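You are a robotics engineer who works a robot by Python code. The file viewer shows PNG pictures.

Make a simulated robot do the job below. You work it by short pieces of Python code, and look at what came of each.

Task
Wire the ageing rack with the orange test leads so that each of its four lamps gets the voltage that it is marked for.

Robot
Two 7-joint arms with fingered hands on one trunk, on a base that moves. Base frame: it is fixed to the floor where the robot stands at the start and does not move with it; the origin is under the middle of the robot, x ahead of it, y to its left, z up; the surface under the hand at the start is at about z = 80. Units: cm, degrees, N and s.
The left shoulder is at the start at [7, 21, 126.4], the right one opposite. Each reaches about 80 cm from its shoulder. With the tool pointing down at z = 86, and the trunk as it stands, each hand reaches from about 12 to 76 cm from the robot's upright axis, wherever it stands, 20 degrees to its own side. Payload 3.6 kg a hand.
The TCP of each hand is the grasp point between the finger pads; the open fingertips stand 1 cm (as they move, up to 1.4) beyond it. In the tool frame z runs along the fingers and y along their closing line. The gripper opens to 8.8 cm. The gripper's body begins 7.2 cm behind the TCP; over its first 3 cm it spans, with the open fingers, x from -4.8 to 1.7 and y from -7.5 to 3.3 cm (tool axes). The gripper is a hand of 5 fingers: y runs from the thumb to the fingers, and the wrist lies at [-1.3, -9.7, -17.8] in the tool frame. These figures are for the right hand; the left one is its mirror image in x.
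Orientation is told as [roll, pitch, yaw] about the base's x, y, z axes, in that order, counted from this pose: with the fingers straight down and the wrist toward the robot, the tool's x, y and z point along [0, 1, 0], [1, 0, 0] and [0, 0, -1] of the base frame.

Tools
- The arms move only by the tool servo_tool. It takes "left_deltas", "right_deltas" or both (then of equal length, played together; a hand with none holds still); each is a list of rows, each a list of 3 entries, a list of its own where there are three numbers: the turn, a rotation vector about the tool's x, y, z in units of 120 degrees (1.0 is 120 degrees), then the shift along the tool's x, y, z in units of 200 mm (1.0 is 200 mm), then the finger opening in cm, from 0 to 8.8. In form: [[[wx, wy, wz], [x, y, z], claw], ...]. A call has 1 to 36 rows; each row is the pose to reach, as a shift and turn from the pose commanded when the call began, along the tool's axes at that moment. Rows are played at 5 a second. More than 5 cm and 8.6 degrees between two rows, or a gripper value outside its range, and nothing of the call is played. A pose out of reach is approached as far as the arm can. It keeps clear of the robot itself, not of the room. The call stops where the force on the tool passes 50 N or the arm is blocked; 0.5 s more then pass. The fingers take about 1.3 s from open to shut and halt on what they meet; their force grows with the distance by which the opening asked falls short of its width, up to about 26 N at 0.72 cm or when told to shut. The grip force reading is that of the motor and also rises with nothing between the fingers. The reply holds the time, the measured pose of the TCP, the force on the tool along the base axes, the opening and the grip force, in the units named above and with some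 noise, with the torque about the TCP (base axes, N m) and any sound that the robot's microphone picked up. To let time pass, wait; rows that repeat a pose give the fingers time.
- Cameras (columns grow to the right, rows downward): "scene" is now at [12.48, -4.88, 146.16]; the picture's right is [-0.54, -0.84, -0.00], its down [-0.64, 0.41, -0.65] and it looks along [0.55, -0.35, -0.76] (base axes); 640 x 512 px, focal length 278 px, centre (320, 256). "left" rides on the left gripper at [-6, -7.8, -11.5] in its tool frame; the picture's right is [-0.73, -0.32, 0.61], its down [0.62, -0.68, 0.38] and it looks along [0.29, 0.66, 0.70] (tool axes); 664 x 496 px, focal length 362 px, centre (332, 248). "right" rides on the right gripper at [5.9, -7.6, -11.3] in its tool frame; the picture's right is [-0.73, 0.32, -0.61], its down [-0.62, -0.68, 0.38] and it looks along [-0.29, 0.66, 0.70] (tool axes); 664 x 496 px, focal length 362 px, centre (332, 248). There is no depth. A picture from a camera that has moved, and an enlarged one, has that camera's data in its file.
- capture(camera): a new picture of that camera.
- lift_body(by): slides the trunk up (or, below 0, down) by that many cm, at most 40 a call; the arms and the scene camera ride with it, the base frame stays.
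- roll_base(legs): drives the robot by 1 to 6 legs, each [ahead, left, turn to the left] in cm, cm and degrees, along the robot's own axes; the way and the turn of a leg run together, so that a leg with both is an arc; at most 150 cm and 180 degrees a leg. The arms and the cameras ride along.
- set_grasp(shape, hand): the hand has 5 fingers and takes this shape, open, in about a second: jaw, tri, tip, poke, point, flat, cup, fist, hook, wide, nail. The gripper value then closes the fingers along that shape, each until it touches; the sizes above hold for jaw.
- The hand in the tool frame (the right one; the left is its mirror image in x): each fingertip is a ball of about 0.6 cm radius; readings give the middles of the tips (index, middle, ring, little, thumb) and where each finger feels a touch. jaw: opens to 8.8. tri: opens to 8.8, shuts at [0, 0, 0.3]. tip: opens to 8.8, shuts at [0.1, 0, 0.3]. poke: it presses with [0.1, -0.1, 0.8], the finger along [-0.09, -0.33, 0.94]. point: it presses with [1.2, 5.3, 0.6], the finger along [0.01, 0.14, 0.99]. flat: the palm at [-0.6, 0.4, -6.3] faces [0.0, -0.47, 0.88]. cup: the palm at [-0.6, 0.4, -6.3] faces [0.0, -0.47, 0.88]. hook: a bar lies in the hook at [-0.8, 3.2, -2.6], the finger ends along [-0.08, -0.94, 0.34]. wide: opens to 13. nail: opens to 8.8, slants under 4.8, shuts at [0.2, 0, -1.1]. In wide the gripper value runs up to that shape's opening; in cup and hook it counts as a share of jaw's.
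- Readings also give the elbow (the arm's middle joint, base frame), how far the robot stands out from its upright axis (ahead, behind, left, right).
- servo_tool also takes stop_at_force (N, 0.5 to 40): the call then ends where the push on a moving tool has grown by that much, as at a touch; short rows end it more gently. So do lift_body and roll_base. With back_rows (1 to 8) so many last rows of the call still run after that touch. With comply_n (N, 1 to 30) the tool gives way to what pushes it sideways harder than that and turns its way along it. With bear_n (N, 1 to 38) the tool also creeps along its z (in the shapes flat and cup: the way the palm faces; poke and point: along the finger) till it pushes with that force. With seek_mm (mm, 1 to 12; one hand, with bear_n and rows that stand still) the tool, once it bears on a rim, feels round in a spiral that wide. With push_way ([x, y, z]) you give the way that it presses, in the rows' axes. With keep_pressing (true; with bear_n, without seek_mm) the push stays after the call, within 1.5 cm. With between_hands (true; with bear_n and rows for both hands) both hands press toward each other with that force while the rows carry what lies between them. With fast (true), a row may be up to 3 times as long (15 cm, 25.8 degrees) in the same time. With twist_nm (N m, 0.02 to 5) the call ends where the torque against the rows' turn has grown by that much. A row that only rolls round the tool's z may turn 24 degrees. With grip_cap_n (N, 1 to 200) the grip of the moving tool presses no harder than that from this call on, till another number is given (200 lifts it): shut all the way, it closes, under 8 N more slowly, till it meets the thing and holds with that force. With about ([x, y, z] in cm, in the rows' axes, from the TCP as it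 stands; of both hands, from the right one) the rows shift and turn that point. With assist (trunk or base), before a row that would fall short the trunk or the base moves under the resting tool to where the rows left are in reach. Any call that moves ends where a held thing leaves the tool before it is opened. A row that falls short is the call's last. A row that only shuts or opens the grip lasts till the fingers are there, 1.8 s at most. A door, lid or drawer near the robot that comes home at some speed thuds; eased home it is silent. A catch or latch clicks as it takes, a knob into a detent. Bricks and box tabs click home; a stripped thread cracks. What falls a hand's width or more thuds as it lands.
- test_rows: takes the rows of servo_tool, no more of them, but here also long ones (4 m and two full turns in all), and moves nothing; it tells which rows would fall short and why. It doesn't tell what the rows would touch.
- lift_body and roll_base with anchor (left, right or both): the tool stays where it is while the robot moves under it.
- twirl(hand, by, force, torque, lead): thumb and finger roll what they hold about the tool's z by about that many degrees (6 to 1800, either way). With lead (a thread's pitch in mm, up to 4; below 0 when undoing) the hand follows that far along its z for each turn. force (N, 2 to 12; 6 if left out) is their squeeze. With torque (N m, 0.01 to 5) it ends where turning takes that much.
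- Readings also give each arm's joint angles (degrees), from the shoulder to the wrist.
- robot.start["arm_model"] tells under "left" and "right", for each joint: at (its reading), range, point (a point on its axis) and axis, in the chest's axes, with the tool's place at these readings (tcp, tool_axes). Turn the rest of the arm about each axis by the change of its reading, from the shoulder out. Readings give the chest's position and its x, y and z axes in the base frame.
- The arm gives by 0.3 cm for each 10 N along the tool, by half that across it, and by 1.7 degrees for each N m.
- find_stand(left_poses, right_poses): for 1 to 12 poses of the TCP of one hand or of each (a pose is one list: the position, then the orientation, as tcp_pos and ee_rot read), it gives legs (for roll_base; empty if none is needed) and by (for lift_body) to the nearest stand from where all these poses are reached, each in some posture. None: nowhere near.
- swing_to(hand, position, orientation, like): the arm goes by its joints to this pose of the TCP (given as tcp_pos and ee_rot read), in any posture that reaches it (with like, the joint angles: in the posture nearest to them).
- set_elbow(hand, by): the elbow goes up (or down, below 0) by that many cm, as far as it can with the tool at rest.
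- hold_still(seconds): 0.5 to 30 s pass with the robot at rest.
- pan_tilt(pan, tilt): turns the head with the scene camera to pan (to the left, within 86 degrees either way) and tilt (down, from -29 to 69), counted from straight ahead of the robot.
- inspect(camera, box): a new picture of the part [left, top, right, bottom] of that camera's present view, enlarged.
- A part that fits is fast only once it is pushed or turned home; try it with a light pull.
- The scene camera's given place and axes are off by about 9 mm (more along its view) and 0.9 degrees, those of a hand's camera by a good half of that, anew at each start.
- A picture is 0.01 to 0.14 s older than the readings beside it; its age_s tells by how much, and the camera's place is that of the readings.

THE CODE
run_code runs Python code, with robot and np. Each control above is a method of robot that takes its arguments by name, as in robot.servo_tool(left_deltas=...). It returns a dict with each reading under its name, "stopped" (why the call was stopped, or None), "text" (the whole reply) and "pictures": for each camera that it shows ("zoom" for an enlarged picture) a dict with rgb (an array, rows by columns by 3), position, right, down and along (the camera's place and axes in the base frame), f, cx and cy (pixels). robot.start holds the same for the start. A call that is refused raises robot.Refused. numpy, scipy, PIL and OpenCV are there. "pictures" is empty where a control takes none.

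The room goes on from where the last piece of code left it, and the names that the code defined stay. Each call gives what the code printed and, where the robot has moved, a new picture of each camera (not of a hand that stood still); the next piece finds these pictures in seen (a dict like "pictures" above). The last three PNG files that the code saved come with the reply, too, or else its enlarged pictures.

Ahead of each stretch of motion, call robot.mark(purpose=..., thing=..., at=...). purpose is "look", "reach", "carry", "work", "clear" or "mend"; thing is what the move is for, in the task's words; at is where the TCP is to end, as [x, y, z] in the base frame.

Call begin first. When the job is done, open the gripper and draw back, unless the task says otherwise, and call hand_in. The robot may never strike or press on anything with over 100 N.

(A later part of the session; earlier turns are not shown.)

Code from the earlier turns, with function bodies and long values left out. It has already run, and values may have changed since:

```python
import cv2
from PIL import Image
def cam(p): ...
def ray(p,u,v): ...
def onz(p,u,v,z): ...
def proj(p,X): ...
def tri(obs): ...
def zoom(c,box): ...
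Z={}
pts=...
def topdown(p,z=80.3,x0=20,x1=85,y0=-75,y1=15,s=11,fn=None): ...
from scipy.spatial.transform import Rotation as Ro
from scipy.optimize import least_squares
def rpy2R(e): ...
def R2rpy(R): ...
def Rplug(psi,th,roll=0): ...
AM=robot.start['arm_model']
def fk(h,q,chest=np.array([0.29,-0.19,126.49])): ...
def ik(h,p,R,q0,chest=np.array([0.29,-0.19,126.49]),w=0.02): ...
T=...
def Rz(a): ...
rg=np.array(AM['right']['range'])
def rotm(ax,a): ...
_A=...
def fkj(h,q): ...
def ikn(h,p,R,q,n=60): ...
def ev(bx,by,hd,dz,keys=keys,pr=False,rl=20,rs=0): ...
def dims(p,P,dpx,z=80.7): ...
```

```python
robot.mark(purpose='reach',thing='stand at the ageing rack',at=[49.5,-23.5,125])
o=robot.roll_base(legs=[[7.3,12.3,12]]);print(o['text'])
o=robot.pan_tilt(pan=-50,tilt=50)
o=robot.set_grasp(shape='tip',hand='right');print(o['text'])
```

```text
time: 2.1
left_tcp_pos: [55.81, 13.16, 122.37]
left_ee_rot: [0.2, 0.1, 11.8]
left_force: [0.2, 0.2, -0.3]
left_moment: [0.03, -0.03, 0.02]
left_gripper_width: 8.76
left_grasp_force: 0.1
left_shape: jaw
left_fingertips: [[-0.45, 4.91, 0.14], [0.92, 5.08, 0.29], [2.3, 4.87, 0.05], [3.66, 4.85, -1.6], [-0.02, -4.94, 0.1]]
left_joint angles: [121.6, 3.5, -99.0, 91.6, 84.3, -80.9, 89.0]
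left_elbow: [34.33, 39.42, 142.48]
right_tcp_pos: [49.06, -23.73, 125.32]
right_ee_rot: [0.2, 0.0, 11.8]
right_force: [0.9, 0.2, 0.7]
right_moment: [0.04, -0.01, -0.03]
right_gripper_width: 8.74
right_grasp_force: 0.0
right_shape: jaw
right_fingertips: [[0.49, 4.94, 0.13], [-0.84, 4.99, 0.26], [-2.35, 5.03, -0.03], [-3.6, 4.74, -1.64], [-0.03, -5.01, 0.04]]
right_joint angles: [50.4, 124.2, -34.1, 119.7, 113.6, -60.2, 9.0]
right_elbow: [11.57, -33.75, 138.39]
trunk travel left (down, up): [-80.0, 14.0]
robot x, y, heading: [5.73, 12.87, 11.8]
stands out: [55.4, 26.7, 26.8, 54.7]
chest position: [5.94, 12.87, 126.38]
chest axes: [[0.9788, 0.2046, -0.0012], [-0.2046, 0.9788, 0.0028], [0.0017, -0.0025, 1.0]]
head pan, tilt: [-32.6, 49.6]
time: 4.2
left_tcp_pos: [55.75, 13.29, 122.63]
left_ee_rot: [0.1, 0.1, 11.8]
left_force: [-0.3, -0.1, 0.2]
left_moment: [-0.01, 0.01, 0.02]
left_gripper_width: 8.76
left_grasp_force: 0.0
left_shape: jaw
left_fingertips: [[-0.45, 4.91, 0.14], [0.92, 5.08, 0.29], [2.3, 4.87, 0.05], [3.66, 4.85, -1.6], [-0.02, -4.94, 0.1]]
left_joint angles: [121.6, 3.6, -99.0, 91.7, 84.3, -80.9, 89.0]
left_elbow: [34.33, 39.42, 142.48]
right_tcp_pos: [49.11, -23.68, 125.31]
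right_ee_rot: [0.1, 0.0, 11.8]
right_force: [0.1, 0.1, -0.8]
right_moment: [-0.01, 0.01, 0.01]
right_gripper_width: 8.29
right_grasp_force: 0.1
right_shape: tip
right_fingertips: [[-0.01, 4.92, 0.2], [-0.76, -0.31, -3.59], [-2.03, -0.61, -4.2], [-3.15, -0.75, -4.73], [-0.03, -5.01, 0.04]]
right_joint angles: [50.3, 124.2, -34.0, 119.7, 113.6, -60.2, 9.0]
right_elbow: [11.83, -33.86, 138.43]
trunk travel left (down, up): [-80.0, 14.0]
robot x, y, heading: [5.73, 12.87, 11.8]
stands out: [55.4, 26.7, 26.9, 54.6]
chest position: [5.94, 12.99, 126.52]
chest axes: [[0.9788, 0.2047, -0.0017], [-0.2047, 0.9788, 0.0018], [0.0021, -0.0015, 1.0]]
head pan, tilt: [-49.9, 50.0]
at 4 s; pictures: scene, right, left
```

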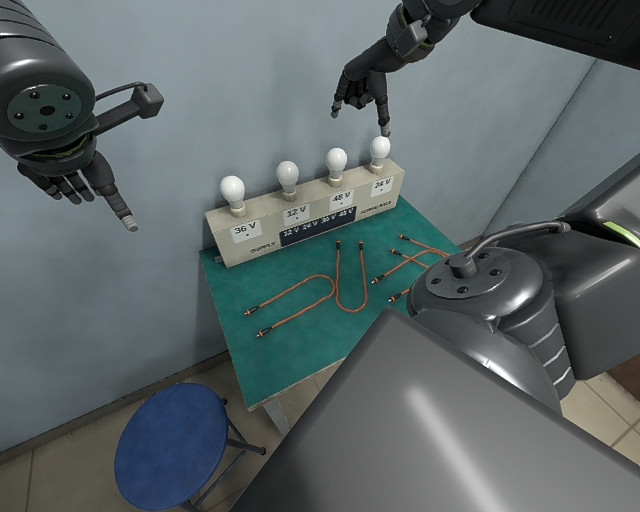

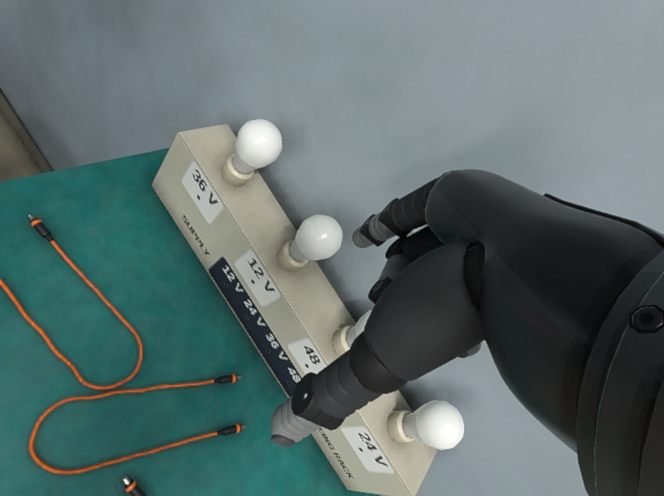

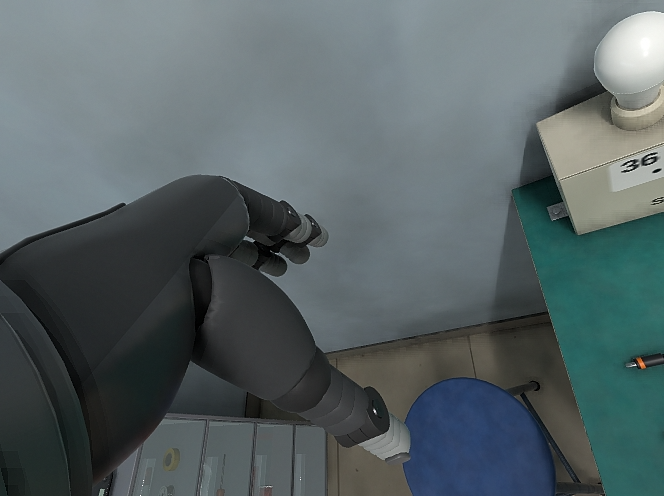

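```python
S1=seen
Z['sh']=zoom('scene',[315,40,425,140])
Z['rh']=zoom('right',[330,160,530,310])
Z['s4']=zoom('scene',[220,165,410,270])
def tool2w(o,X,h='right'): return np.array(o[h+'_tcp_pos'])+rpy2R(o[h+'_ee_rot'])@np.array(X,float)
for p,n in((Z['sh'],'a.png'),(Z['rh'],'b.png')):
    im=p['rgb'].copy()
    for t in o['right_fingertips']:
        u=proj(p,tool2w(o,t));cv2.circle(im,(int(u[0]),int(u[1])),4,(255,0,0),1)
    for x,col in((-0.9,(255,255,0)),(-3.8,(0,255,255))):
        for z in (-1,-2,-3):
            a=proj(p,tool2w(o,[x,0,z]));b=proj(p,tool2w(o,[x,4,z]));cv2.line(im,tuple(a.astype(int)),tuple(b.astype(int)),col,1)
    Image.fromarray(im).save(n)
Image.fromarray(Z['s4']['rgb']).save('c.png')
```

```text
at 4 s; pictures: a.png, b.png, c.png
```

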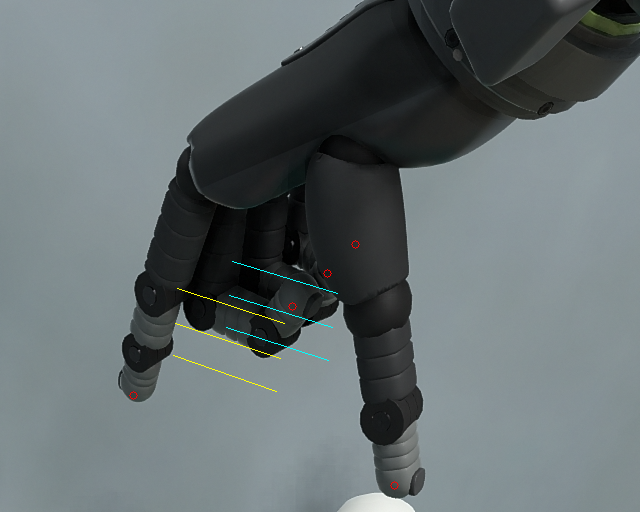

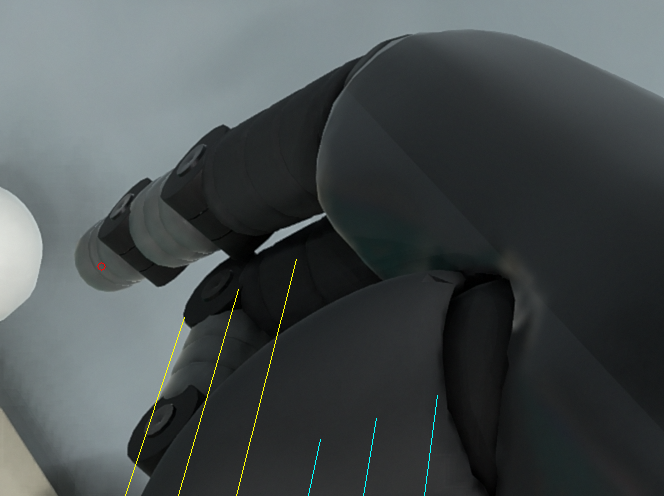

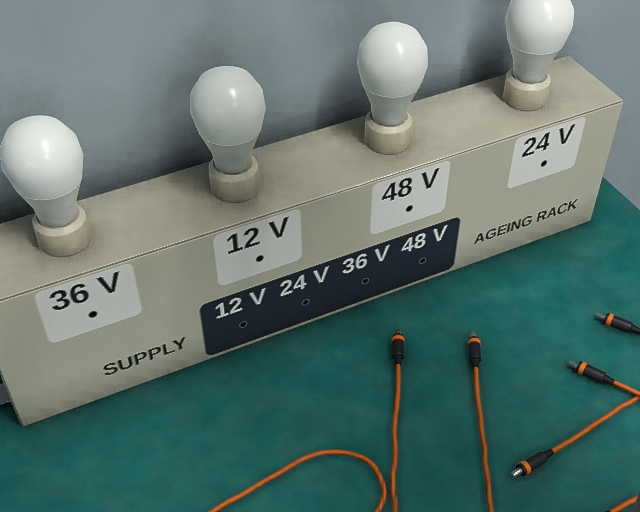

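```python
SK=['L36','L12','L48','L24','S12','S24','S36','S48']
SOCK={k:tri(pts[k])[0] for k in SK}
PSI=-12.3
def axes(psi=None):
    psi=PSI if psi is None else psi
    a=np.array([np.cos(np.radians(psi)),np.sin(np.radians(psi)),0]);return a,np.array([-a[1],a[0],0]),np.array([0,0,1.])
def projN(p,X):
    Q=X-p['position'];zz=Q@p['along']
    return p['cx']+p['f']*(Q@p['right'])/zz,p['cy']+p['f']*(Q@p['down'])/zz
def rect(p,C,h=2.0,s=50,e1=None,e2=None):
    a,b,up=axes();e1=-b if e1 is None else e1;e2=-up if e2 is None else e2
    g=(np.arange(int(2*h*s)+1)-h*s)/s
    X=C+g[None,:,None]*e1+g[:,None,None]*e2
    u,v=projN(p,X)
    return cv2.remap(p['rgb'],(u-.5).astype('f4'),(v-.5).astype('f4'),cv2.INTER_LINEAR),X
def det(p,k,h=2.0,C=None):
    im,X=rect(p,SOCK[k] if C is None else C,h)
    g=im.astype('f4').mean(2);t=(np.arange(61)-30)/50;rr=np.hypot(*np.meshgrid(t,t))
    tp=np.where(rr<.36,25,np.where(rr<.43,135,190 if k[0]=='L' else 48)).astype('f4');tp=cv2.GaussianBlur(tp,(0,0),2)
    m=cv2.matchTemplate(g,tp,cv2.TM_CCOEFF_NORMED);i,j=np.unravel_index(m.argmax(),m.shape)
    im=im.copy();cv2.circle(im,(j+30,i+30),27,(255,0,0),1);cv2.putText(im,'%s %.2f'%(k,m.max()),(2,12),0,.45,(255,255,0),1)
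    return proj(p,X[i+30,j+30]),float(m.max()),im
def sheet(ims,fn,n=6):
    H=max(i.shape[0] for i in ims);W=max(i.shape[1] for i in ims);rows=(len(ims)+n-1)//n
    out=np.zeros((rows*H,min(n,len(ims))*W,3),'u1')
    for q,i in enumerate(ims): out[q//n*H:q//n*H+i.shape[0],q%n*W:q%n*W+i.shape[1]]=i
    Image.fromarray(out).save(fn)
def zoomat(c,base,X,z=6):
    u,v=proj(base,X);H,W=base['rgb'].shape[:2];w,h=W/z,H/z
    if not(3<u<W-3 and 3<v<H-3): return None
    x0=int(np.clip(u-w/2,0,W-w-1));y0=int(np.clip(v-h/2,0,H-h-1))
    return zoom(c,[x0,y0,x0+int(round(w)),y0+int(round(h))])
OBS=[];ims=[]
def addobs(view,c,p,k,h=2.0,thr=.6,C=None):
    uv,sc_,im=det(p,k,h,C);ims.append(im)
    if sc_>thr: OBS.append(dict(view=view,cam=c,p={a:b for a,b in p.items() if a!='rgb'},k=k,uv=uv))
for k in SK: addobs('s0','scene',Z['s1'],k)
for k in SK: addobs('r0','right',Z['r1'] if k not in('S48',) else Z['r3'],k)
addobs('l0','left',Z['l1'],'L36')
for k in ['L12','S12','S24']: addobs('l0','left',Z['l3'],k)
for k in ['L48','S48']: addobs('l0','left',Z['l4'],k)
addobs('l0','left',Z['l1'],'S36')
for c,v in(('scene','s1'),('right','r1'),('left','l1')):
    for k in SK:
        p=zoomat(c,S1[c],SOCK[k])
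        if p is not None: addobs(v,c,p,k); print(v,k,p['position'],p['along'])
sheet(ims,'a.png',7)
```

```text
s1 L36 [ 17.61   8.69 146.09] [ 0.5  -0.4  -0.77]
s1 L12 [ 17.61   8.69 146.09] [ 0.5  -0.4  -0.77]
s1 L48 [ 17.61   8.69 146.09] [ 0.5  -0.4  -0.77]
s1 L24 [ 17.61   8.69 146.09] [ 0.5  -0.4  -0.77]
s1 S12 [ 17.61   8.69 146.09] [ 0.5  -0.4  -0.77]
s1 S24 [ 17.61   8.69 146.09] [ 0.5  -0.4  -0.77]
s1 S36 [ 17.61   8.69 146.09] [ 0.5  -0.4  -0.77]
s1 S48 [ 17.61   8.69 146.09] [ 0.5  -0.4  -0.77]
r1 L36 [ 40.55 -19.4  136.59] [ 0.7  -0.15 -0.7 ]
r1 L12 [ 40.55 -19.4  136.59] [ 0.7  -0.15 -0.7 ]
r1 L48 [ 40.55 -19.4  136.59] [ 0.7  -0.15 -0.7 ]
r1 L24 [ 40.55 -19.4  136.59] [ 0.7  -0.15 -0.7 ]
r1 S12 [ 40.55 -19.4  136.59] [ 0.7  -0.15 -0.7 ]
r1 S24 [ 40.55 -19.4  136.59] [ 0.7  -0.15 -0.7 ]
r1 S36 [ 40.55 -19.4  136.59] [ 0.7  -0.15 -0.7 ]
r1 S48 [ 40.55 -19.4  136.59] [ 0.7  -0.15 -0.7 ]
l1 L36 [ 49.39   5.71 133.85] [ 0.58  0.42 -0.7 ]
at 4 s; pictures: a.png
```

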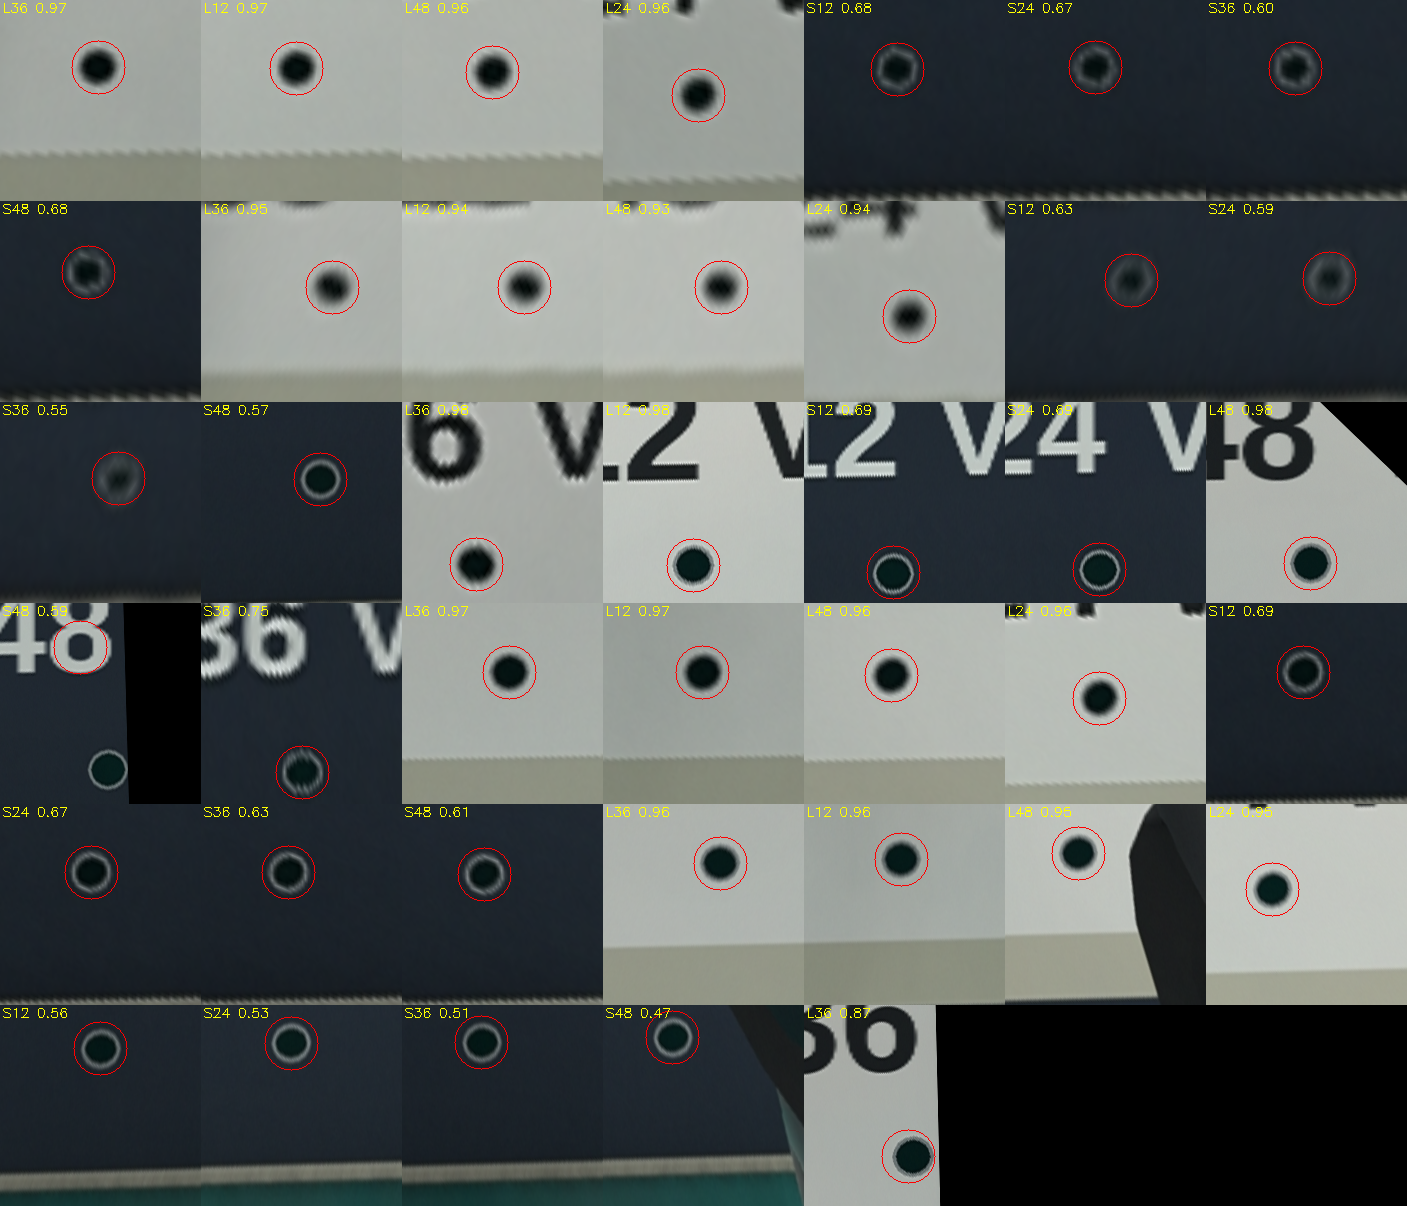

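```python
def det(p,k,h=2.0,C=None):
    im,X=rect(p,SOCK[k] if C is None else C,h)
    g=im.astype('f4').mean(2);t=(np.arange(53)-26)/50;rr=np.hypot(*np.meshgrid(t,t))
    tp=np.where(rr<.32,22,np.where(rr<.39,125,190 if k[0]=='L' else 48)).astype('f4');tp=cv2.GaussianBlur(tp,(0,0),2)
    m=cv2.matchTemplate(g,tp,cv2.TM_CCOEFF_NORMED);i,j=np.unravel_index(m.argmax(),m.shape)
    P=X[i+26,j+26].copy()
    if 0<i<m.shape[0]-1 and 0<j<m.shape[1]-1:
        di=.5*(m[i-1,j]-m[i+1,j])/(m[i-1,j]-2*m[i,j]+m[i+1,j]);dj=.5*(m[i,j-1]-m[i,j+1])/(m[i,j-1]-2*m[i,j]+m[i,j+1])
        P=P+di*(X[1,0]-X[0,0])+dj*(X[0,1]-X[0,0])
    im=im.copy();cv2.circle(im,(j+26,i+26),25,(255,0,0),1);cv2.putText(im,'%s %.2f'%(k,m.max()),(2,12),0,.45,(255,255,0),1)
    return proj(p,P),float(m.max()),im
OBS=[];ims=[]
for k in SK: addobs('s0','scene',Z['s1'],k,thr=.45)
for k in SK: addobs('r0','right',Z['r1'] if k not in('S48',) else Z['r3'],k,thr=.4)
addobs('l0','left',Z['l1'],'L36')
for k in ['L12','S12','S24']: addobs('l0','left',Z['l3'],k)
for k in ['L48']: addobs('l0','left',Z['l4'],k)
addobs('l0','left',Z['l1'],'S36')
for c,v in(('scene','s1'),('right','r1'),('left','l1')):
    for k in SK:
        p=zoomat(c,S1[c],SOCK[k])
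        if p is not None: addobs(v,c,p,k)
def sockets(x):
    cx_,cy_,psi,zL,zS,pL,pS,off=x[:8];a,b,up=axes(psi);C=np.array([cx_,cy_,0]);d={}
    for i,k in enumerate(SK[:4]): d[k]=C-b*(i-1.5)*pL+up*zL
    for i,k in enumerate(SK[4:]): d[k]=C-b*((i-1.5)*pS+off)+up*zS
    return d
def corr(p,m,v=None):
    R=np.stack([p['right'],p['down'],p['along']],1);U,_,Vt=np.linalg.svd(R);R=U@Vt
    pos=p['position']+R@m[:3];R=R@Ro.from_rotvec(np.radians(m[3:6])).as_matrix()
    if v is not None: pos=pos+v[:3];R=Ro.from_rotvec(np.radians(v[3:])).as_matrix()@R
    q=dict(p);q.update(position=pos,right=R[:,0],down=R[:,1],along=R[:,2]);return q
CAMS=['scene','right','left'];MNT={c:np.zeros(6) for c in CAMS};VW={};RK=np.array([67.9,-30.9,-12.3,90.2,83,15,6.3,0])
EXTRA=[]
def BA(pr=True):
    global RK,SOCK,PSI
    views=sorted({o['view'] for o in OBS});vi={v:i for i,v in enumerate(views)};first={}
    for o in OBS: first.setdefault(o['view'],o)
    x0=np.r_[RK,np.concatenate([MNT[c] for c in CAMS]),np.concatenate([VW.get(v,np.zeros(6)) for v in views])]
    def f(x,det_=False):
        S=sockets(x);r=[];M={c:x[8+6*i:14+6*i] for i,c in enumerate(CAMS)};V=x[26:].reshape(-1,6)
        cp={v:corr(first[v]['p'],M[first[v]['cam']],V[vi[v]]) for v in views}
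        for o in OBS:
            q=cp[o['view']];d=S[o['k']]-q['position'];zz=d@q['along'];p=o['p']
            e=np.array([d@q['right']/zz-(o['uv'][0]-p['cx'])/p['f'],d@q['down']/zz-(o['uv'][1]-p['cy'])/p['f']])
            r.append(e*zz if det_ else e/np.hypot(0.5/p['f'],0.008/zz))
        if det_: return np.array(r)
        r=list(np.concatenate(r))
        for c in CAMS: r+=list(M[c]/(np.array([.6,.6,.8,.6,.6,.6]) if c=='scene' else np.array([.3,.3,.4,.33,.33,.33])))
        r+=list((V/np.array([.07,.07,.07,.07,.07,.07])).ravel())
        for g in EXTRA: r+=list(g(S,M,x))
        return np.array(r)
    s=least_squares(f,x0,loss='soft_l1',f_scale=2);x=s.x
    RK=x[:8];SOCK=sockets(x);PSI=x[2]
    for i,c in enumerate(CAMS): MNT[c]=x[8+6*i:14+6*i]
    for v in views: VW[v]=x[26+6*vi[v]:32+6*vi[v]]
    sd=np.sqrt(np.diag(np.linalg.inv(s.jac.T@s.jac)))
    if pr:
        e=f(x,True);print('rack',RK,'sd',sd[:8]);print('mounts',MNT,'sd right',sd[14:20]);print('res rms',np.sqrt((e**2).mean()).round(3),'max',np.abs(e).max().round(3),[(OBS[i]['view'],OBS[i]['k']) for i in np.where(np.abs(e).max(1)>.06)[0]],'cost',round(s.cost,1),len(OBS))
BA();print(SOCK)
def cc(p,c,view=None): return corr(p,MNT[c],VW.get(view))
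q=cc(Z['r3'],'right','r0');dims(q,[(325,363),(291,366),(202,377),(165,382)],[39,18,14]);dims(q,[(264,148),(234,149),(146,153),(107,156)],[39,18,14])
for k in('cBL','cBR','cTR'): print(k,tri([(cc(p,c,v),u,w) for (p,u,w),c,v in zip(pts[k],CAMS,['s0','r0','l0'])]))
```

```text
rack [ 67.95 -30.68 -11.67  89.79  82.48  15.03   6.41  -0.  ] sd [0.39 0.28 0.18 0.37 0.4  0.07 0.03 0.01]
mounts {'scene': array([-1.11,  0.65,  0.17, -0.05,  0.7 ,  0.26]), 'right': array([-0.27,  0.06, -0.81, -0.14, -0.15,  0.16]), 'left': array([ 0.01, -0.46,  0.19, -0.1 , -0.11,  0.03])} sd right [0.26 0.22 0.32 0.16 0.15 0.14]
res rms 0.006 max 0.014 [] cost 9.3 39
{'L36': array([72.51, -8.59, 89.79]), 'L12': array([ 69.47, -23.31,  89.79]), 'L48': array([ 66.43, -38.04,  89.79]), 'L24': array([ 63.39, -52.76,  89.79]), 'S12': array([ 69.89, -21.25,  82.48]), 'S24': array([ 68.6 , -27.53,  82.48]), 'S36': array([ 67.3 , -33.81,  82.48]), 'S48': array([ 66.  , -40.09,  82.48])}
[np.float64(0.0), np.float64(1.0), np.float64(3.53), np.float64(4.54)] dia [np.float64(1.15), np.float64(0.53), np.float64(0.41)] pos [ 56.36 -38.58  80.7 ] [ 54.45 -36.92  80.7 ] heading -41.4
[np.float64(0.0), np.float64(0.89), np.float64(3.41), np.float64(4.49)] dia [np.float64(1.18), np.float64(0.54), np.float64(0.42)] pos [ 61.06 -33.26  80.7 ] [ 59.17 -31.6   80.7 ] heading -40.9
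cBL (array([74.33, -0.51, 79.5 ]), [0.08, 0.03, 0.11])
cBR (array([ 61.73, -60.74,  79.68]), [0.17, 0.17])
cTR (array([ 63.  , -61.64,  93.09]), [0.0, 0.0])
at 4 s; pictures: 056_zoom.png, 057_zoom.png, 058_zoom.png
```

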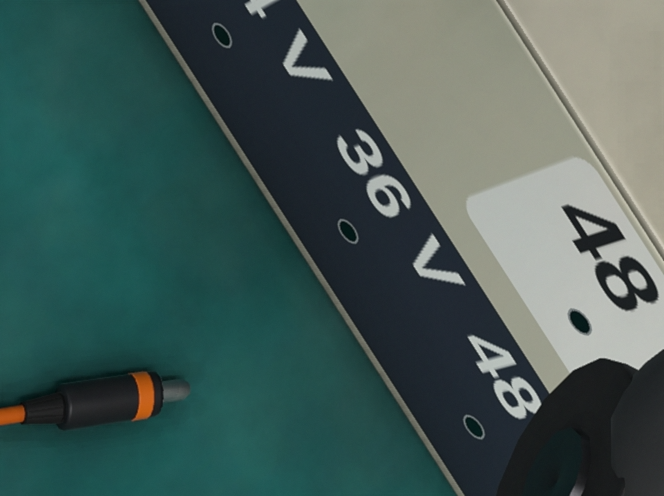

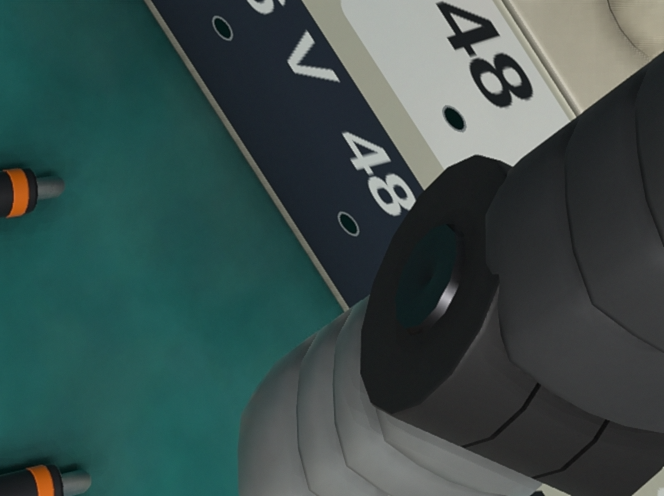

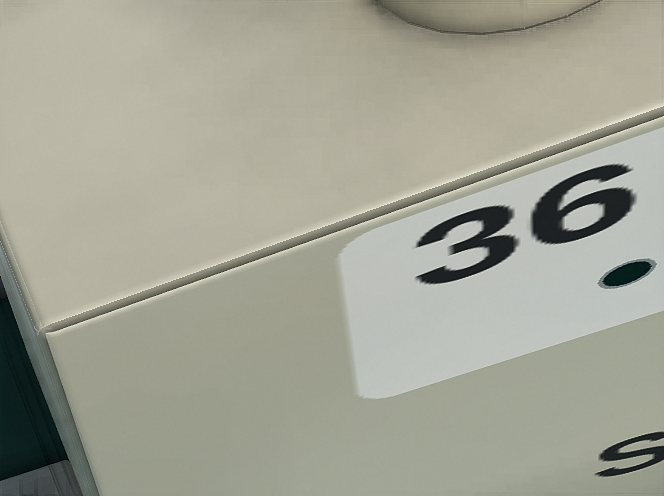

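```python
from scipy.spatial.transform import Slerp
from scipy.interpolate import CubicSpline, PchipInterpolator
TH=37.;PIN=np.array([0.05,0,0.3])
def still(n=8):
    ps=[];Rs=[]
    for i in range(n):
        r=robot.capture(camera='right')
        p=r['pictures']['right'];ps.append(p['position']);Rs.append(np.stack([p['right'],p['down'],p['along']],1))
    return np.array(ps),Rs,r
CMD={'p':np.mean([[49.06,-23.73,125.32],[49.11,-23.68,125.31]],0),'R':rpy2R([0.1,0.03,11.8]),'w':8.8}
def rows_of(P,Rs,W):
    p0,Rc=CMD['p'],CMD['R']
    return [[[float(a) for a in np.degrees(Ro.from_matrix(Rc.T@R).as_rotvec())/120],[float(a) for a in Rc.T@(p-p0)/20],float(w)] for p,R,w in zip(P,Rs,W)]
def path(way,v=3.6,wv=7.0,n=None,ease=True):
    # way: list of (p,R,w); smooth path through the waypoints
    P=np.array([CMD['p']]+[w[0] for w in way],float);Rs=Ro.from_matrix([CMD['R']]+[w[1] for w in way]);W=np.array([CMD['w']]+[w[2] for w in way],float)
    d=np.maximum(np.linalg.norm(np.diff(P,axis=0),axis=1)/v,np.degrees((Rs[:-1].inv()*Rs[1:]).magnitude())/wv)+1e-3
    s=np.r_[0,np.cumsum(d)];N=n or int(np.ceil(s[-1]*(1.22 if ease else 1)))+(1 if ease else 0)
    t=np.arange(1,N+1)/N
    if ease:
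        vv=np.minimum(1,np.minimum((np.arange(N)+.8)/max(1,.18*N),(N-np.arange(N)-.3)/max(1,.25*N)));t=np.cumsum(vv)/vv.sum()
    u=np.clip(t*s[-1],0,s[-1])
    return PchipInterpolator(s,P)(u),Slerp(s,Rs)(u).as_matrix(),np.interp(u,s,W)
LAST={}
def brief(o):
    print('t',o['time'],'stop:',o['stopped'],'| tcp',o['right_tcp_pos'],o['right_ee_rot'],'F',o['right_force'],'M',o['right_moment'],'w',o['right_gripper_width'],'g',o['right_grasp_force'],'q',o['right_joint angles'])
    known=('time','left_','right_','trunk','robot x','stands','chest','head')
    for ln in o['text'].split('\n'):
        if not ln.startswith(known): print('   >>',ln)
def play(P,Rs,W,**kw):
    o=robot.servo_tool(right_deltas=rows_of(P,Rs,W),**kw);LAST['o']=o;brief(o)
    CMD['w']=float(W[-1])
    if o['stopped'] or 'bear_n' in kw or 'comply_n' in kw: CMD['p']=np.array(o['right_tcp_pos'],float);CMD['R']=rpy2R(o['right_ee_rot'])
    else: CMD['p']=np.array(P[-1]);CMD['R']=np.array(Rs[-1])
    return o
def go(way,v=3.6,wv=7.0,n=None,**kw): return play(*path(way,v,wv,n),**kw)
def test(way,v=3.6,wv=7.0):
    P,Rs,W=path(way,v,wv);r=robot.test_rows(right_deltas=rows_of(P,Rs,W));print(len(P),'rows:',r['text'])
def mark(pu,th,at): robot.mark(purpose=pu,thing=th,at=[round(float(a),1) for a in at])
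ps,Rs,r=still(4);print(ps,r.keys(),r['text'])
G=np.array([60.3,-32.5,80.3]);Rg=Rplug(-41,TH)
pre=G-Rg@PIN+np.array([-3,1.5,7.])
way=[(np.array([48,-27,105.]),Rplug(20,24),5.5),(pre,Rg,3.4)]
test(way)
```

```text
[[ 40.55 -19.4  136.59]
 [ 40.55 -19.4  136.59]
 [ 40.55 -19.4  136.59]
 [ 40.55 -19.4  136.59]] dict_keys(['stopped', 'text', 'taken', 'pictures']) taken
27 rows: right hand would fall short: row 18, 19, 20, 21, 22, 23, 24, 25, 26, 27 (row 18: joint 6, 7 at its end (1 is at the shoulder); short by 0.4 cm and 2.0 degrees; another posture of the arm reaches the last pose; with assist the robot looks for a place from which the rows are in reach)
right fingertips at the last pose, as now bent (base frame): [[53.9, -34.5, 87.5], [55.1, -28.6, 90.1], [54.3, -27.4, 89.8], [53.5, -26.6, 89.6], [60.4, -27.0, 87.6]]
at 4 s; pictures: scene
```

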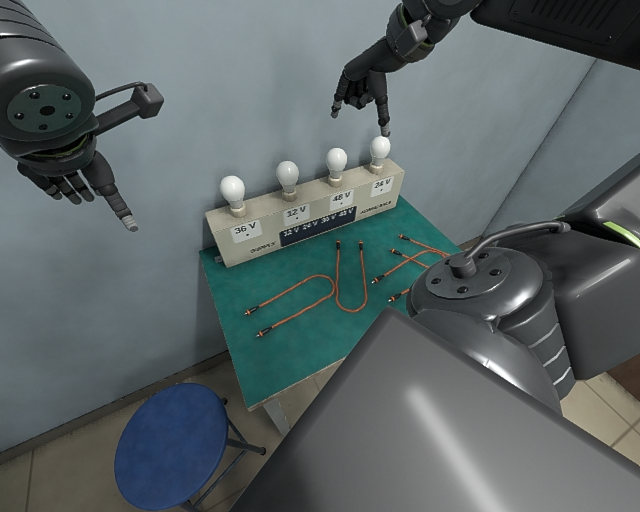

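```python
CH=np.array([5.94,12.93,126.45]);HD=11.8
def ikw(p,R,q0,n=80): 
    q,e,P=ikn('right',Rz(-HD)@(p-CH),Rz(-HD)@R,q0,n);return q,e,P@Rz(HD).T+CH
def fkw(q):
    p,R,J,P=fkj('right',q);return Rz(HD)@p+CH,Rz(HD)@R,P@Rz(HD).T+CH
qn=np.array([50.3,124.2,-34.0,119.7,113.6,-60.2,9.0])
print(fkw(qn)[0])
for tgt in (pre,np.array([54,-30,93.])):
    qt,e,P=ikw(tgt,Rg,[30,-4,62,60,-84,-53,135]);print(qt,e)
    for t in np.linspace(0,1,11):
        p,R,P=fkw(qn+(qt-qn)*t);print(round(t,1),p.round(),'cam',(p+R@[5.9,-7.6,-11.3]).round(),'wrist',P[5].round(),'elbow',P[3].round(),'z',R[:,2])
```

```text
[ 48.89 -23.43 125.73]
[ 28.89 -13.97  55.25  89.15 -72.85 -65.14 110.39] 1.6226638072468556e-14
0.0 [ 49. -23. 126.] cam [ 40. -19. 137.] wrist [ 40. -27. 143.] elbow [ 12. -34. 139.] z [ 0. -0. -1.]
0.1 [ 56. -22. 128.] cam [ 45. -17. 137.] wrist [ 43. -24. 144.] elbow [ 18. -36. 135.] z [ 0.2  -0.04 -0.98]
0.2 [ 62. -21. 132.] cam [ 50. -16. 138.] wrist [ 46. -23. 144.] elbow [ 23. -36. 130.] z [ 0.42  0.   -0.91]
0.3 [ 66. -20. 135.] cam [ 54. -15. 140.] wrist [ 48. -23. 143.] elbow [ 28. -35. 126.] z [ 0.62  0.08 -0.78]
0.4 [ 70. -23. 138.] cam [ 57. -16. 142.] wrist [ 50. -23. 142.] elbow [ 32. -32. 120.] z [ 0.77  0.14 -0.62]
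0.5 [ 72. -27. 138.] cam [ 60. -19. 141.] wrist [ 52. -24. 139.] elbow [ 35. -28. 115.] z [ 0.88  0.13 -0.46]
0.6 [ 73. -32. 133.] cam [ 62. -23. 138.] wrist [ 54. -25. 134.] elbow [ 37. -23. 110.] z [ 0.93  0.04 -0.36]
0.7 [ 72. -37. 124.] cam [ 64. -27. 132.] wrist [ 56. -26. 127.] elbow [ 37. -18. 106.] z [ 0.92 -0.1  -0.37]
0.8 [ 70. -38. 112.] cam [ 65. -29. 123.] wrist [ 57. -25. 119.] elbow [ 36. -11. 103.] z [ 0.84 -0.25 -0.48]
0.9 [ 65. -36.  99.] cam [ 64. -28. 111.] wrist [ 57. -21. 110.] elbow [ 34.  -4. 101.] z [ 0.68 -0.35 -0.64]
1.0 [ 57. -31.  88.] cam [ 61. -24. 100.] wrist [ 55. -16. 101.] elbow [ 32.   2. 101.] z [ 0.45 -0.39 -0.8 ]
[ 27.36 -18.39  52.76 104.93 -70.35 -70.51  99.41] 2.5987218229497693e-14
0.0 [ 49. -23. 126.] cam [ 40. -19. 137.] wrist [ 40. -27. 143.] elbow [ 12. -34. 139.] z [ 0. -0. -1.]
0.1 [ 55. -21. 127.] cam [ 45. -17. 136.] wrist [ 43. -24. 143.] elbow [ 18. -36. 135.] z [ 0.18 -0.05 -0.98]
0.2 [ 61. -18. 130.] cam [ 49. -14. 137.] wrist [ 46. -21. 143.] elbow [ 23. -36. 130.] z [ 0.39 -0.02 -0.92]
0.3 [ 65. -17. 134.] cam [ 52. -12. 138.] wrist [ 47. -20. 142.] elbow [ 28. -35. 125.] z [ 0.59  0.07 -0.8 ]
0.4 [ 68. -18. 137.] cam [ 55. -12. 140.] wrist [ 49. -20. 141.] elbow [ 32. -32. 120.] z [ 0.75  0.14 -0.65]
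0.5 [ 70. -21. 137.] cam [ 58. -14. 140.] wrist [ 50. -20. 138.] elbow [ 35. -28. 114.] z [ 0.86  0.15 -0.49]
0.6 [ 71. -26. 134.] cam [ 60. -18. 139.] wrist [ 52. -21. 135.] elbow [ 37. -22. 109.] z [ 0.92  0.08 -0.37]
0.7 [ 71. -31. 127.] cam [ 62. -22. 134.] wrist [ 53. -22. 129.] elbow [ 37. -16. 105.] z [ 0.93 -0.06 -0.35]
0.8 [ 68. -34. 116.] cam [ 62. -25. 126.] wrist [ 54. -21. 122.] elbow [ 36.  -9. 102.] z [ 0.87 -0.21 -0.45]
0.9 [ 62. -34. 104.] cam [ 61. -25. 116.] wrist [ 53. -19. 115.] elbow [ 34.  -2. 101.] z [ 0.71 -0.33 -0.62]
1.0 [ 54. -30.  93.] cam [ 57. -23. 106.] wrist [ 52. -15. 106.] elbow [ 30.   4. 101.] z [ 0.45 -0.39 -0.8 ]
at 4 s; pictures: none, as the robot has not moved
```

```python
def test(way,v=3.6,wv=7.0):
    P,Rs,W=path(way,v,wv);r=robot.test_rows(right_deltas=rows_of(P,Rs,W));print(len(P),'rows:',r['text'].split('\n')[0]);return r
for mid in [(np.array([50,-28,96.]),Rplug(60,25),5.5),(np.array([53,-30,97.]),Rplug(30,37),5.5),(np.array([54,-36,98.]),Rplug(40,37),5.5),(np.array([48,-24,94.]),Rplug(80,20),5.5)]:
    r=test([mid,(pre,Rg,3.4)])
print(r.keys())
for psi in (-12,0,15): test([(np.array([53,-30,97.]),Rplug(50,30),5.5),(pre,Rplug(psi,TH),3.4)])
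for tgt,psi in (([48,-30,95.],10),([46,-30,96.],40),([50,-32,94.],-10)):
    qt,e,P=ikw(np.array(tgt),Rplug(psi,TH),[10,10,30,80,-30,-50,100]);print(qt,e)
    for t in np.linspace(0,1,7):
        p,R,P=fkw(qn+(qt-qn)*t);print(round(t,1),p.round(),'cam',(p+R@[5.9,-7.6,-11.3]).round(),'wrist',P[5].round(),'elbow',P[3].round(),'z',R[:,2])
```

```text
29 rows: right hand would fall short: row 21, 22, 23, 24, 25, 26, 27, 28, 29 (row 21: joint 6 at its end (1 is at the shoulder); short by 0.6 cm and 6.0 degrees; another posture of the arm reaches the last pose; with assist the robot looks for a place from which the rows are in reach)
28 rows: right hand would fall short: row 19, 20, 21, 22, 23, 24, 25, 26, 27, 28 (row 19: joint 3, 7 at its end (1 is at the shoulder); short by 1.2 cm and 6.0 degrees; another posture of the arm reaches the last pose; with assist the robot looks for a place from which the rows are in reach)
28 rows: right hand would fall short: row 19, 20, 21, 22, 23, 24, 25, 26, 27, 28 (row 19: joint 3, 7 at its end (1 is at the shoulder); short by 0.6 cm and 3.0 degrees; another posture of the arm reaches the last pose; with assist the robot looks for a place from which the rows are in reach)
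33 rows: every row is in reach
dict_keys(['stopped', 'text', 'every row is in reach', 'right fingertips at the last pose, as now bent (base frame)', 'pictures'])
23 rows: every row is in reach
21 rows: every row is in reach
18 rows: every row is in reach
[-32.74  20.27  36.15 130.58   2.89 -69.62  93.4 ] 2.690162883627209e-14
0.0 [ 49. -23. 126.] cam [ 40. -19. 137.] wrist [ 40. -27. 143.] elbow [ 12. -34. 139.] z [ 0. -0. -1.]
0.2 [ 54. -17. 120.] cam [ 46. -14. 132.] wrist [ 45. -21. 138.] elbow [ 20. -36. 134.] z [-0.   -0.02 -1.  ]
0.3 [ 58. -12. 116.] cam [ 49.  -9. 127.] wrist [ 48. -17. 132.] elbow [ 26. -35. 127.] z [ 0.06  0.1  -0.99]
0.5 [ 60.  -9. 112.] cam [ 51.  -7. 123.] wrist [ 48. -16. 127.] elbow [ 27. -34. 118.] z [ 0.15  0.29 -0.95]
0.7 [ 61. -11. 107.] cam [ 52.  -8. 119.] wrist [ 46. -16. 120.] elbow [ 23. -31. 109.] z [ 0.3   0.42 -0.86]
0.8 [ 58. -19. 101.] cam [ 51. -14. 113.] wrist [ 42. -19. 114.] elbow [ 16. -26. 103.] z [ 0.49  0.38 -0.79]
1.0 [ 48. -30.  95.] cam [ 45. -23. 108.] wrist [ 35. -22. 108.] elbow [  6. -21. 102.] z [ 0.59  0.1  -0.8 ]
[-40.25  20.46  51.26 125.4   44.73 -54.5   50.44] 1.465144674083135e-14
0.0 [ 49. -23. 126.] cam [ 40. -19. 137.] wrist [ 40. -27. 143.] elbow [ 12. -34. 139.] z [ 0. -0. -1.]
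0.2 [ 54. -16. 122.] cam [ 45. -13. 133.] wrist [ 46. -21. 139.] elbow [ 21. -36. 135.] z [ 0.01  0.03 -1.  ]
0.3 [ 57.  -9. 118.] cam [ 47.  -9. 129.] wrist [ 48. -18. 134.] elbow [ 26. -35. 127.] z [ 0.04  0.2  -0.98]
0.5 [ 59.  -6. 114.] cam [ 48.  -8. 125.] wrist [ 49. -18. 128.] elbow [ 26. -34. 118.] z [ 0.08  0.41 -0.91]
0.7 [ 59.  -9. 110.] cam [ 49. -11. 121.] wrist [ 46. -21. 121.] elbow [ 22. -31. 110.] z [ 0.18  0.57 -0.8 ]
0.8 [ 56. -18. 103.] cam [ 47. -17. 115.] wrist [ 41. -25. 115.] elbow [ 13. -27. 105.] z [ 0.34  0.57 -0.74]
1.0 [ 46. -30.  96.] cam [ 40. -26. 109.] wrist [ 31. -30. 109.] elbow [  3. -22. 104.] z [ 0.46  0.39 -0.8 ]
[  2.16  -8.3   48.3  123.69 -24.96 -71.13  70.59] 1.623180424864554e-14
0.0 [ 49. -23. 126.] cam [ 40. -19. 137.] wrist [ 40. -27. 143.] elbow [ 12. -34. 139.] z [ 0. -0. -1.]
0.2 [ 57. -17. 125.] cam [ 46. -14. 134.] wrist [ 45. -21. 141.] elbow [ 21. -36. 132.] z [ 0.18 -0.03 -0.98]
0.3 [ 63. -11. 126.] cam [ 50.  -9. 133.] wrist [ 47. -17. 138.] elbow [ 28. -34. 124.] z [ 0.4   0.12 -0.91]
0.5 [ 67. -11. 126.] cam [ 53.  -8. 132.] wrist [ 49. -17. 134.] elbow [ 32. -30. 114.] z [ 0.59  0.28 -0.75]
0.7 [ 68. -17. 123.] cam [ 56. -12. 129.] wrist [ 48. -19. 127.] elbow [ 31. -22. 104.] z [ 0.74  0.29 -0.6 ]
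0.8 [ 64. -27. 111.] cam [ 56. -19. 120.] wrist [ 46. -20. 118.] elbow [ 26. -13.  98.] z [ 0.79  0.12 -0.61]
1.0 [ 50. -32.  94.] cam [ 49. -24. 107.] wrist [ 40. -20. 107.] elbow [19. -3. 96.] z [ 0.59 -0.1  -0.8 ]
at 4 s; pictures: scene
```

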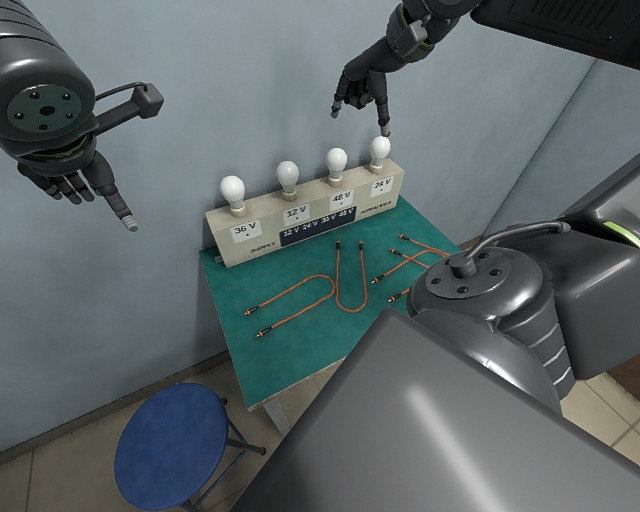

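```python
def testl(way):
    r=robot.test_rows(right_deltas=rows_of([w[0] for w in way],[w[1] for w in way],[w[2] for w in way]));print(r['text'].split('\n')[0])
a,b,up=axes();Ri=Rplug(PSI,TH)
for mid in [(np.array([48,-24,94.]),Rplug(80,20),5.5),(np.array([50,-25,95.]),Rplug(70,25),5.5),(np.array([49,-24,97.]),Rplug(70,20),5.5)]:
    P,Rs,W=path([mid,(pre,Rg,3.4)]);w=list(zip(P,Rs,W))[::-2][::-1]
    test([mid,(pre,Rg,3.4)])
    testl(w+[(G,Rg,3),(G+[-2,0,7],Rg,0),(SOCK['L36']-6*a,Ri,0),(SOCK['L36']-1.4*a,Ri,0),(SOCK['L36']-8*a,Ri,0),(np.array([55.5,-37.6,88]),Rg,3),(np.array([55.5,-37.6,80]),Rg,3),(SOCK['S36']-5*a,Ri,0),(SOCK['S36']-1.4*a,Ri,0)])
```

```text
33 rows: every row is in reach
right hand would fall short: row 12, 13, 14, 15, 16, 17, 18, 19, 20, 21, 22, 23, 24, 25 (row 12: joint 6, 7 at its end (1 is at the shoulder); short by 0.3 cm and 4.0 degrees; another posture of the arm reaches the last pose; with assist the robot looks for a place from which the rows are in reach)
31 rows: right hand would fall short: row 22, 23, 24, 25, 26, 27, 28, 29, 30, 31 (row 22: joint 6, 7 at its end (1 is at the shoulder); short by 0.3 cm and 4.0 degrees; another posture of the arm reaches the last pose; with assist the robot looks for a place from which the rows are in reach)
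right hand would fall short: row 12, 13, 14, 15, 16, 17, 18, 19, 20, 21, 22, 23, 24 (row 12: joint 6, 7 at its end (1 is at the shoulder); short by 1.0 cm and 11.0 degrees; another posture of the arm reaches the last pose; with assist the robot looks for a place from which the rows are in reach)
31 rows: right hand would fall short: row 21, 22, 23, 24, 25, 26, 27, 28, 29, 30, 31 (row 21: joint 6, 7 at its end (1 is at the shoulder); short by 0.4 cm and 4.0 degrees; another posture of the arm reaches the last pose; with assist the robot looks for a place from which the rows are in reach)
right hand would fall short: row 11, 12, 13, 14, 15, 16, 17, 18, 19, 20, 21, 22, 23, 24 (row 11: joint 6, 7 at its end (1 is at the shoulder); short by 0.3 cm and 3.0 degrees; another posture of the arm reaches the last pose; with assist the robot looks for a place from which the rows are in reach)
at 4 s; pictures: scene
```

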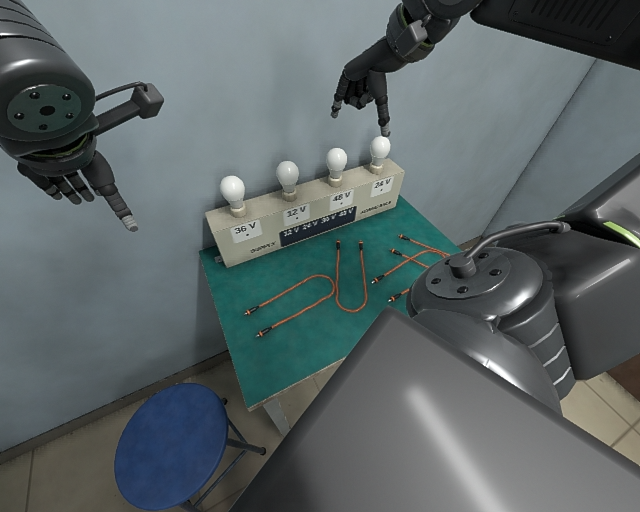

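```python
def family(p,R,q0):
    q,e,_=ikw(p,R,q0);pl=Rz(-HD)@(p-CH);Rl=Rz(-HD)@R;out=[]
    for sg in(1,-1):
        qq=q.copy();prev=None;l=[]
        for i in range(60):
            J=fkj('right',qq)[2];nv=np.linalg.svd(J)[2][-1]
            if prev is None: nv*=sg*np.sign(nv[2])
            elif nv@prev<0: nv=-nv
            prev=nv;qq=qq+nv*6
            for _ in range(3):
                pp,RR,J,P=fkj('right',qq);qq=qq+np.degrees(np.linalg.pinv(J)@np.r_[pl-pp,30*Ro.from_matrix(Rl@RR.T).as_rotvec()])
            if (qq<rg[:,0]).any() or (qq>rg[:,1]).any(): break
            l.append(qq.copy())
        out=l[::-1]+[q] if sg==1 else out+l
    return out
def sweep(q0,q1):
    c=[];mx=0
    for t in np.linspace(0,1,21):
        p,R,P=fkw(q0+(q1-q0)*t)
        for X in ([0,5.5,.5],[0,-5.5,.5],[5.9,-7.6,-11.3],[0,4,-5]):
            w=p+R@X;d=(SOCK['S24']-w)@a
            c.append(np.hypot(max(d,0),max(w[2]-105,0)));mx=max(mx,-d)
    return round(min(c),1),round(mx,1)
for nm,p,R in(('B1',G,Rg),('L36',SOCK['L36']-1.4*a,Ri),('L36pre',SOCK['L36']-5*a,Ri),('S36',SOCK['S36']-1.4*a,Ri),('via',np.array([53,-30,93.]),Rplug(0,TH)),('via2',np.array([55,-31,91.]),Rplug(-12,TH))):
    print(nm)
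    for q in family(p,R,[20,0,40,70,-50,-60,110])[::3]: print('  ',q.round(),'elbow',fkw(q)[2][3].round(),sweep(qn,q) if 'via' in nm else '')
```

```text
B1
   [  67.   -5.  124.   64. -162.  -26.  154.] elbow [ 44.  -0. 113.] 
   [  64.   -7.  117.   64. -148.  -28.  146.] elbow [ 43.   0. 112.] 
   [  60.   -8.  109.   64. -135.  -30.  139.] elbow [ 42.   1. 110.] 
   [  55.   -9.  100.   64. -122.  -34.  133.] elbow [ 41.   1. 108.] 
   [  49.  -10.   90.   64. -109.  -40.  129.] elbow [ 39.   1. 106.] 
   [ 43.  -9.  80.  64. -98. -46. 127.] elbow [ 37.   0. 104.] 
   [ 37.  -8.  68.  64. -88. -52. 126.] elbow [ 36.  -1. 103.] 
   [ 31.  -5.  57.  64. -78. -59. 127.] elbow [ 34.  -2. 101.] 
   [ 26.  -0.  45.  64. -68. -66. 130.] elbow [ 32.  -5. 100.] 
   [ 21.   5.  34.  64. -58. -72. 133.] elbow [31. -8. 99.] 
   [ 18.  11.  23.  64. -48. -78. 138.] elbow [ 30. -10.  99.] 
L36
   [ 33. -22.  33.  74. -76. -65. 112.] elbow [ 33.   7. 104.] 
   [ 30. -15.  21.  74. -67. -72. 115.] elbow [ 32.   4. 102.] 
   [ 28.  -8.  10.  74. -58. -79. 119.] elbow [ 33.   1. 101.] 
L36pre
   [ 25. -22.  25.  83. -72. -70. 111.] elbow [ 29.   7. 101.] 
   [ 22. -14.  14.  83. -63. -78. 114.] elbow [ 29.   4. 100.] 
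S36
   [  80.   10.  146.   70.   68.  -15. -122.] elbow [ 47.  -7. 119.] 
   [  77.    5.  138.   70.   65.   -9. -109.] elbow [ 46.  -5. 117.] 
   [ 74.   3. 133.  70.  56.  -6. -95.] elbow [ 46.  -4. 116.] 
   [ 73.   1. 130.  70.  45.  -4. -81.] elbow [ 46.  -3. 116.] 
   [ 72.   1. 129.  70.  33.  -4. -68.] elbow [ 45.  -3. 115.] 
   [ 71.   0. 127.  70.  21.  -3. -55.] elbow [ 45.  -3. 115.] 
   [ 71.  -0. 126.  70.   9.  -3. -41.] elbow [ 45.  -2. 115.] 
   [ 70.  -1. 125.  70.  -4.  -3. -28.] elbow [ 45.  -2. 115.] 
   [ 70.  -1. 124.  70. -16.  -3. -15.] elbow [ 45.  -2. 114.] 
   [ 69.  -1. 123.  70. -28.  -3.  -2.] elbow [ 45.  -2. 114.] 
   [ 68.  -2. 122.  70. -40.  -4.  12.] elbow [ 45.  -2. 114.] 
   [ 67.  -3. 120.  70. -51.  -5.  25.] elbow [ 44.  -1. 113.] 
   [ 65.  -4. 116.  70. -61.  -7.  39.] elbow [ 44.  -1. 112.] 
   [ 60.  -6. 108.  70. -67. -12.  52.] elbow [ 43.  -0. 110.] 
   [ 54.  -7.  97.  70. -67. -19.  63.] elbow [ 41.  -0. 108.] 
   [ 46.  -7.  85.  70. -64. -26.  71.] elbow [ 39.  -0. 105.] 
   [ 39.  -6.  73.  70. -60. -33.  79.] elbow [ 36.  -2. 103.] 
   [ 32.  -3.  61.  70. -55. -39.  86.] elbow [ 34.  -3. 101.] 
   [ 25.   1.  50.  70. -49. -46.  93.] elbow [ 32.  -6. 100.] 
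   [ 20.   7.  38.  70. -43. -52. 101.] elbow [30. -9. 99.] 
   [ 16.  14.  27.  70. -36. -57. 109.] elbow [ 29. -12.  99.] 
   [ 13.  21.  16.  70. -29. -61. 117.] elbow [ 28. -16.  99.] 
   [ 11.  29.   5.  70. -21. -65. 125.] elbow [ 28. -19. 101.] 
   [ 11.  36.  -6.  70. -13. -67. 134.] elbow [ 28. -22. 103.] 
   [ 13.  43. -18.  70.  -6. -68. 142.] elbow [ 29. -24. 105.] 
   [ 17.  49. -31.  70.   1. -69. 149.] elbow [ 30. -26. 107.] 
   [ 23.  54. -44.  70.   7. -68. 156.] elbow [ 31. -27. 109.] 
   [ 30.  57. -58.  70.  13. -67. 162.] elbow [ 32. -28. 111.] 
   [ 38.  59. -72.  70.  18. -66. 167.] elbow [ 34. -28. 113.] 
   [ 47.  60. -87.  70.  22. -64. 172.] elbow [ 35. -28. 115.] 
via
   [ 28. -22.  72. 121. -19. -57.  31.] elbow [ 29.   6. 101.] (np.float64(6.2), 0)
   [ 19. -19.  63. 121. -20. -61.  42.] elbow [26.  3. 99.] (np.float64(4.7), np.float64(1.6))
   [ 10. -14.  54. 121. -19. -64.  53.] elbow [23.  0. 97.] (np.float64(3.6), np.float64(2.5))
   [  2.  -7.  46. 121. -18. -68.  65.] elbow [19. -4. 96.] (np.float64(3.7), np.float64(2.6))
   [ -6.   1.  39. 121. -16. -71.  76.] elbow [17. -9. 96.] (np.float64(1.8), np.float64(1.9))
   [-12.  10.  33. 121. -14. -74.  88.] elbow [ 14. -14.  97.] (np.float64(1.5), np.float64(0.7))
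   [-18.  20.  27. 121. -11. -77. 100.] elbow [ 13. -19.  99.] (np.float64(1.3), 0)
   [-23.  31.  22. 121.  -7. -79. 112.] elbow [ 13. -24. 102.] (np.float64(2.4), 0)
   [-28.  41.  18. 121.  -3. -80. 125.] elbow [ 13. -28. 106.] (np.float64(3.7), 0)
   [-33.  53.  14. 121.   1. -80. 137.] elbow [ 15. -32. 110.] (np.float64(5.0), 0)
   [-38.  64.  11. 121.   5. -79. 149.] elbow [ 17. -34. 114.] (np.float64(6.2), 0)
   [-43.  75.   9. 121.   9. -78. 161.] elbow [ 20. -36. 119.] (np.float64(7.1), 0)
   [-53.  84.  13. 121.  12. -76. 171.] elbow [ 23. -36. 123.] (np.float64(7.6), 0)
via2
   [ 32. -22.  71. 111. -38. -49.  51.] elbow [ 31.   6. 102.] (np.float64(3.9), np.float64(1.5))
   [ 23. -19.  61. 111. -38. -55.  61.] elbow [ 28.   4. 100.] (np.float64(2.7), np.float64(3.9))
   [ 14. -13.  52. 111. -36. -61.  71.] elbow [25.  1. 98.] (np.float64(2.3), np.float64(5.3))
   [  7.  -6.  43. 111. -34. -67.  80.] elbow [22. -4. 96.] (np.float64(2.4), np.float64(5.5))
   [  0.   2.  35. 111. -30. -73.  90.] elbow [20. -8. 96.] (np.float64(0.0), np.float64(4.8))
   [ -6.  11.  28. 111. -25. -78. 101.] elbow [ 18. -13.  97.] (np.float64(0.1), np.float64(3.6))
at 4 s; pictures: none, as the robot has not moved
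```

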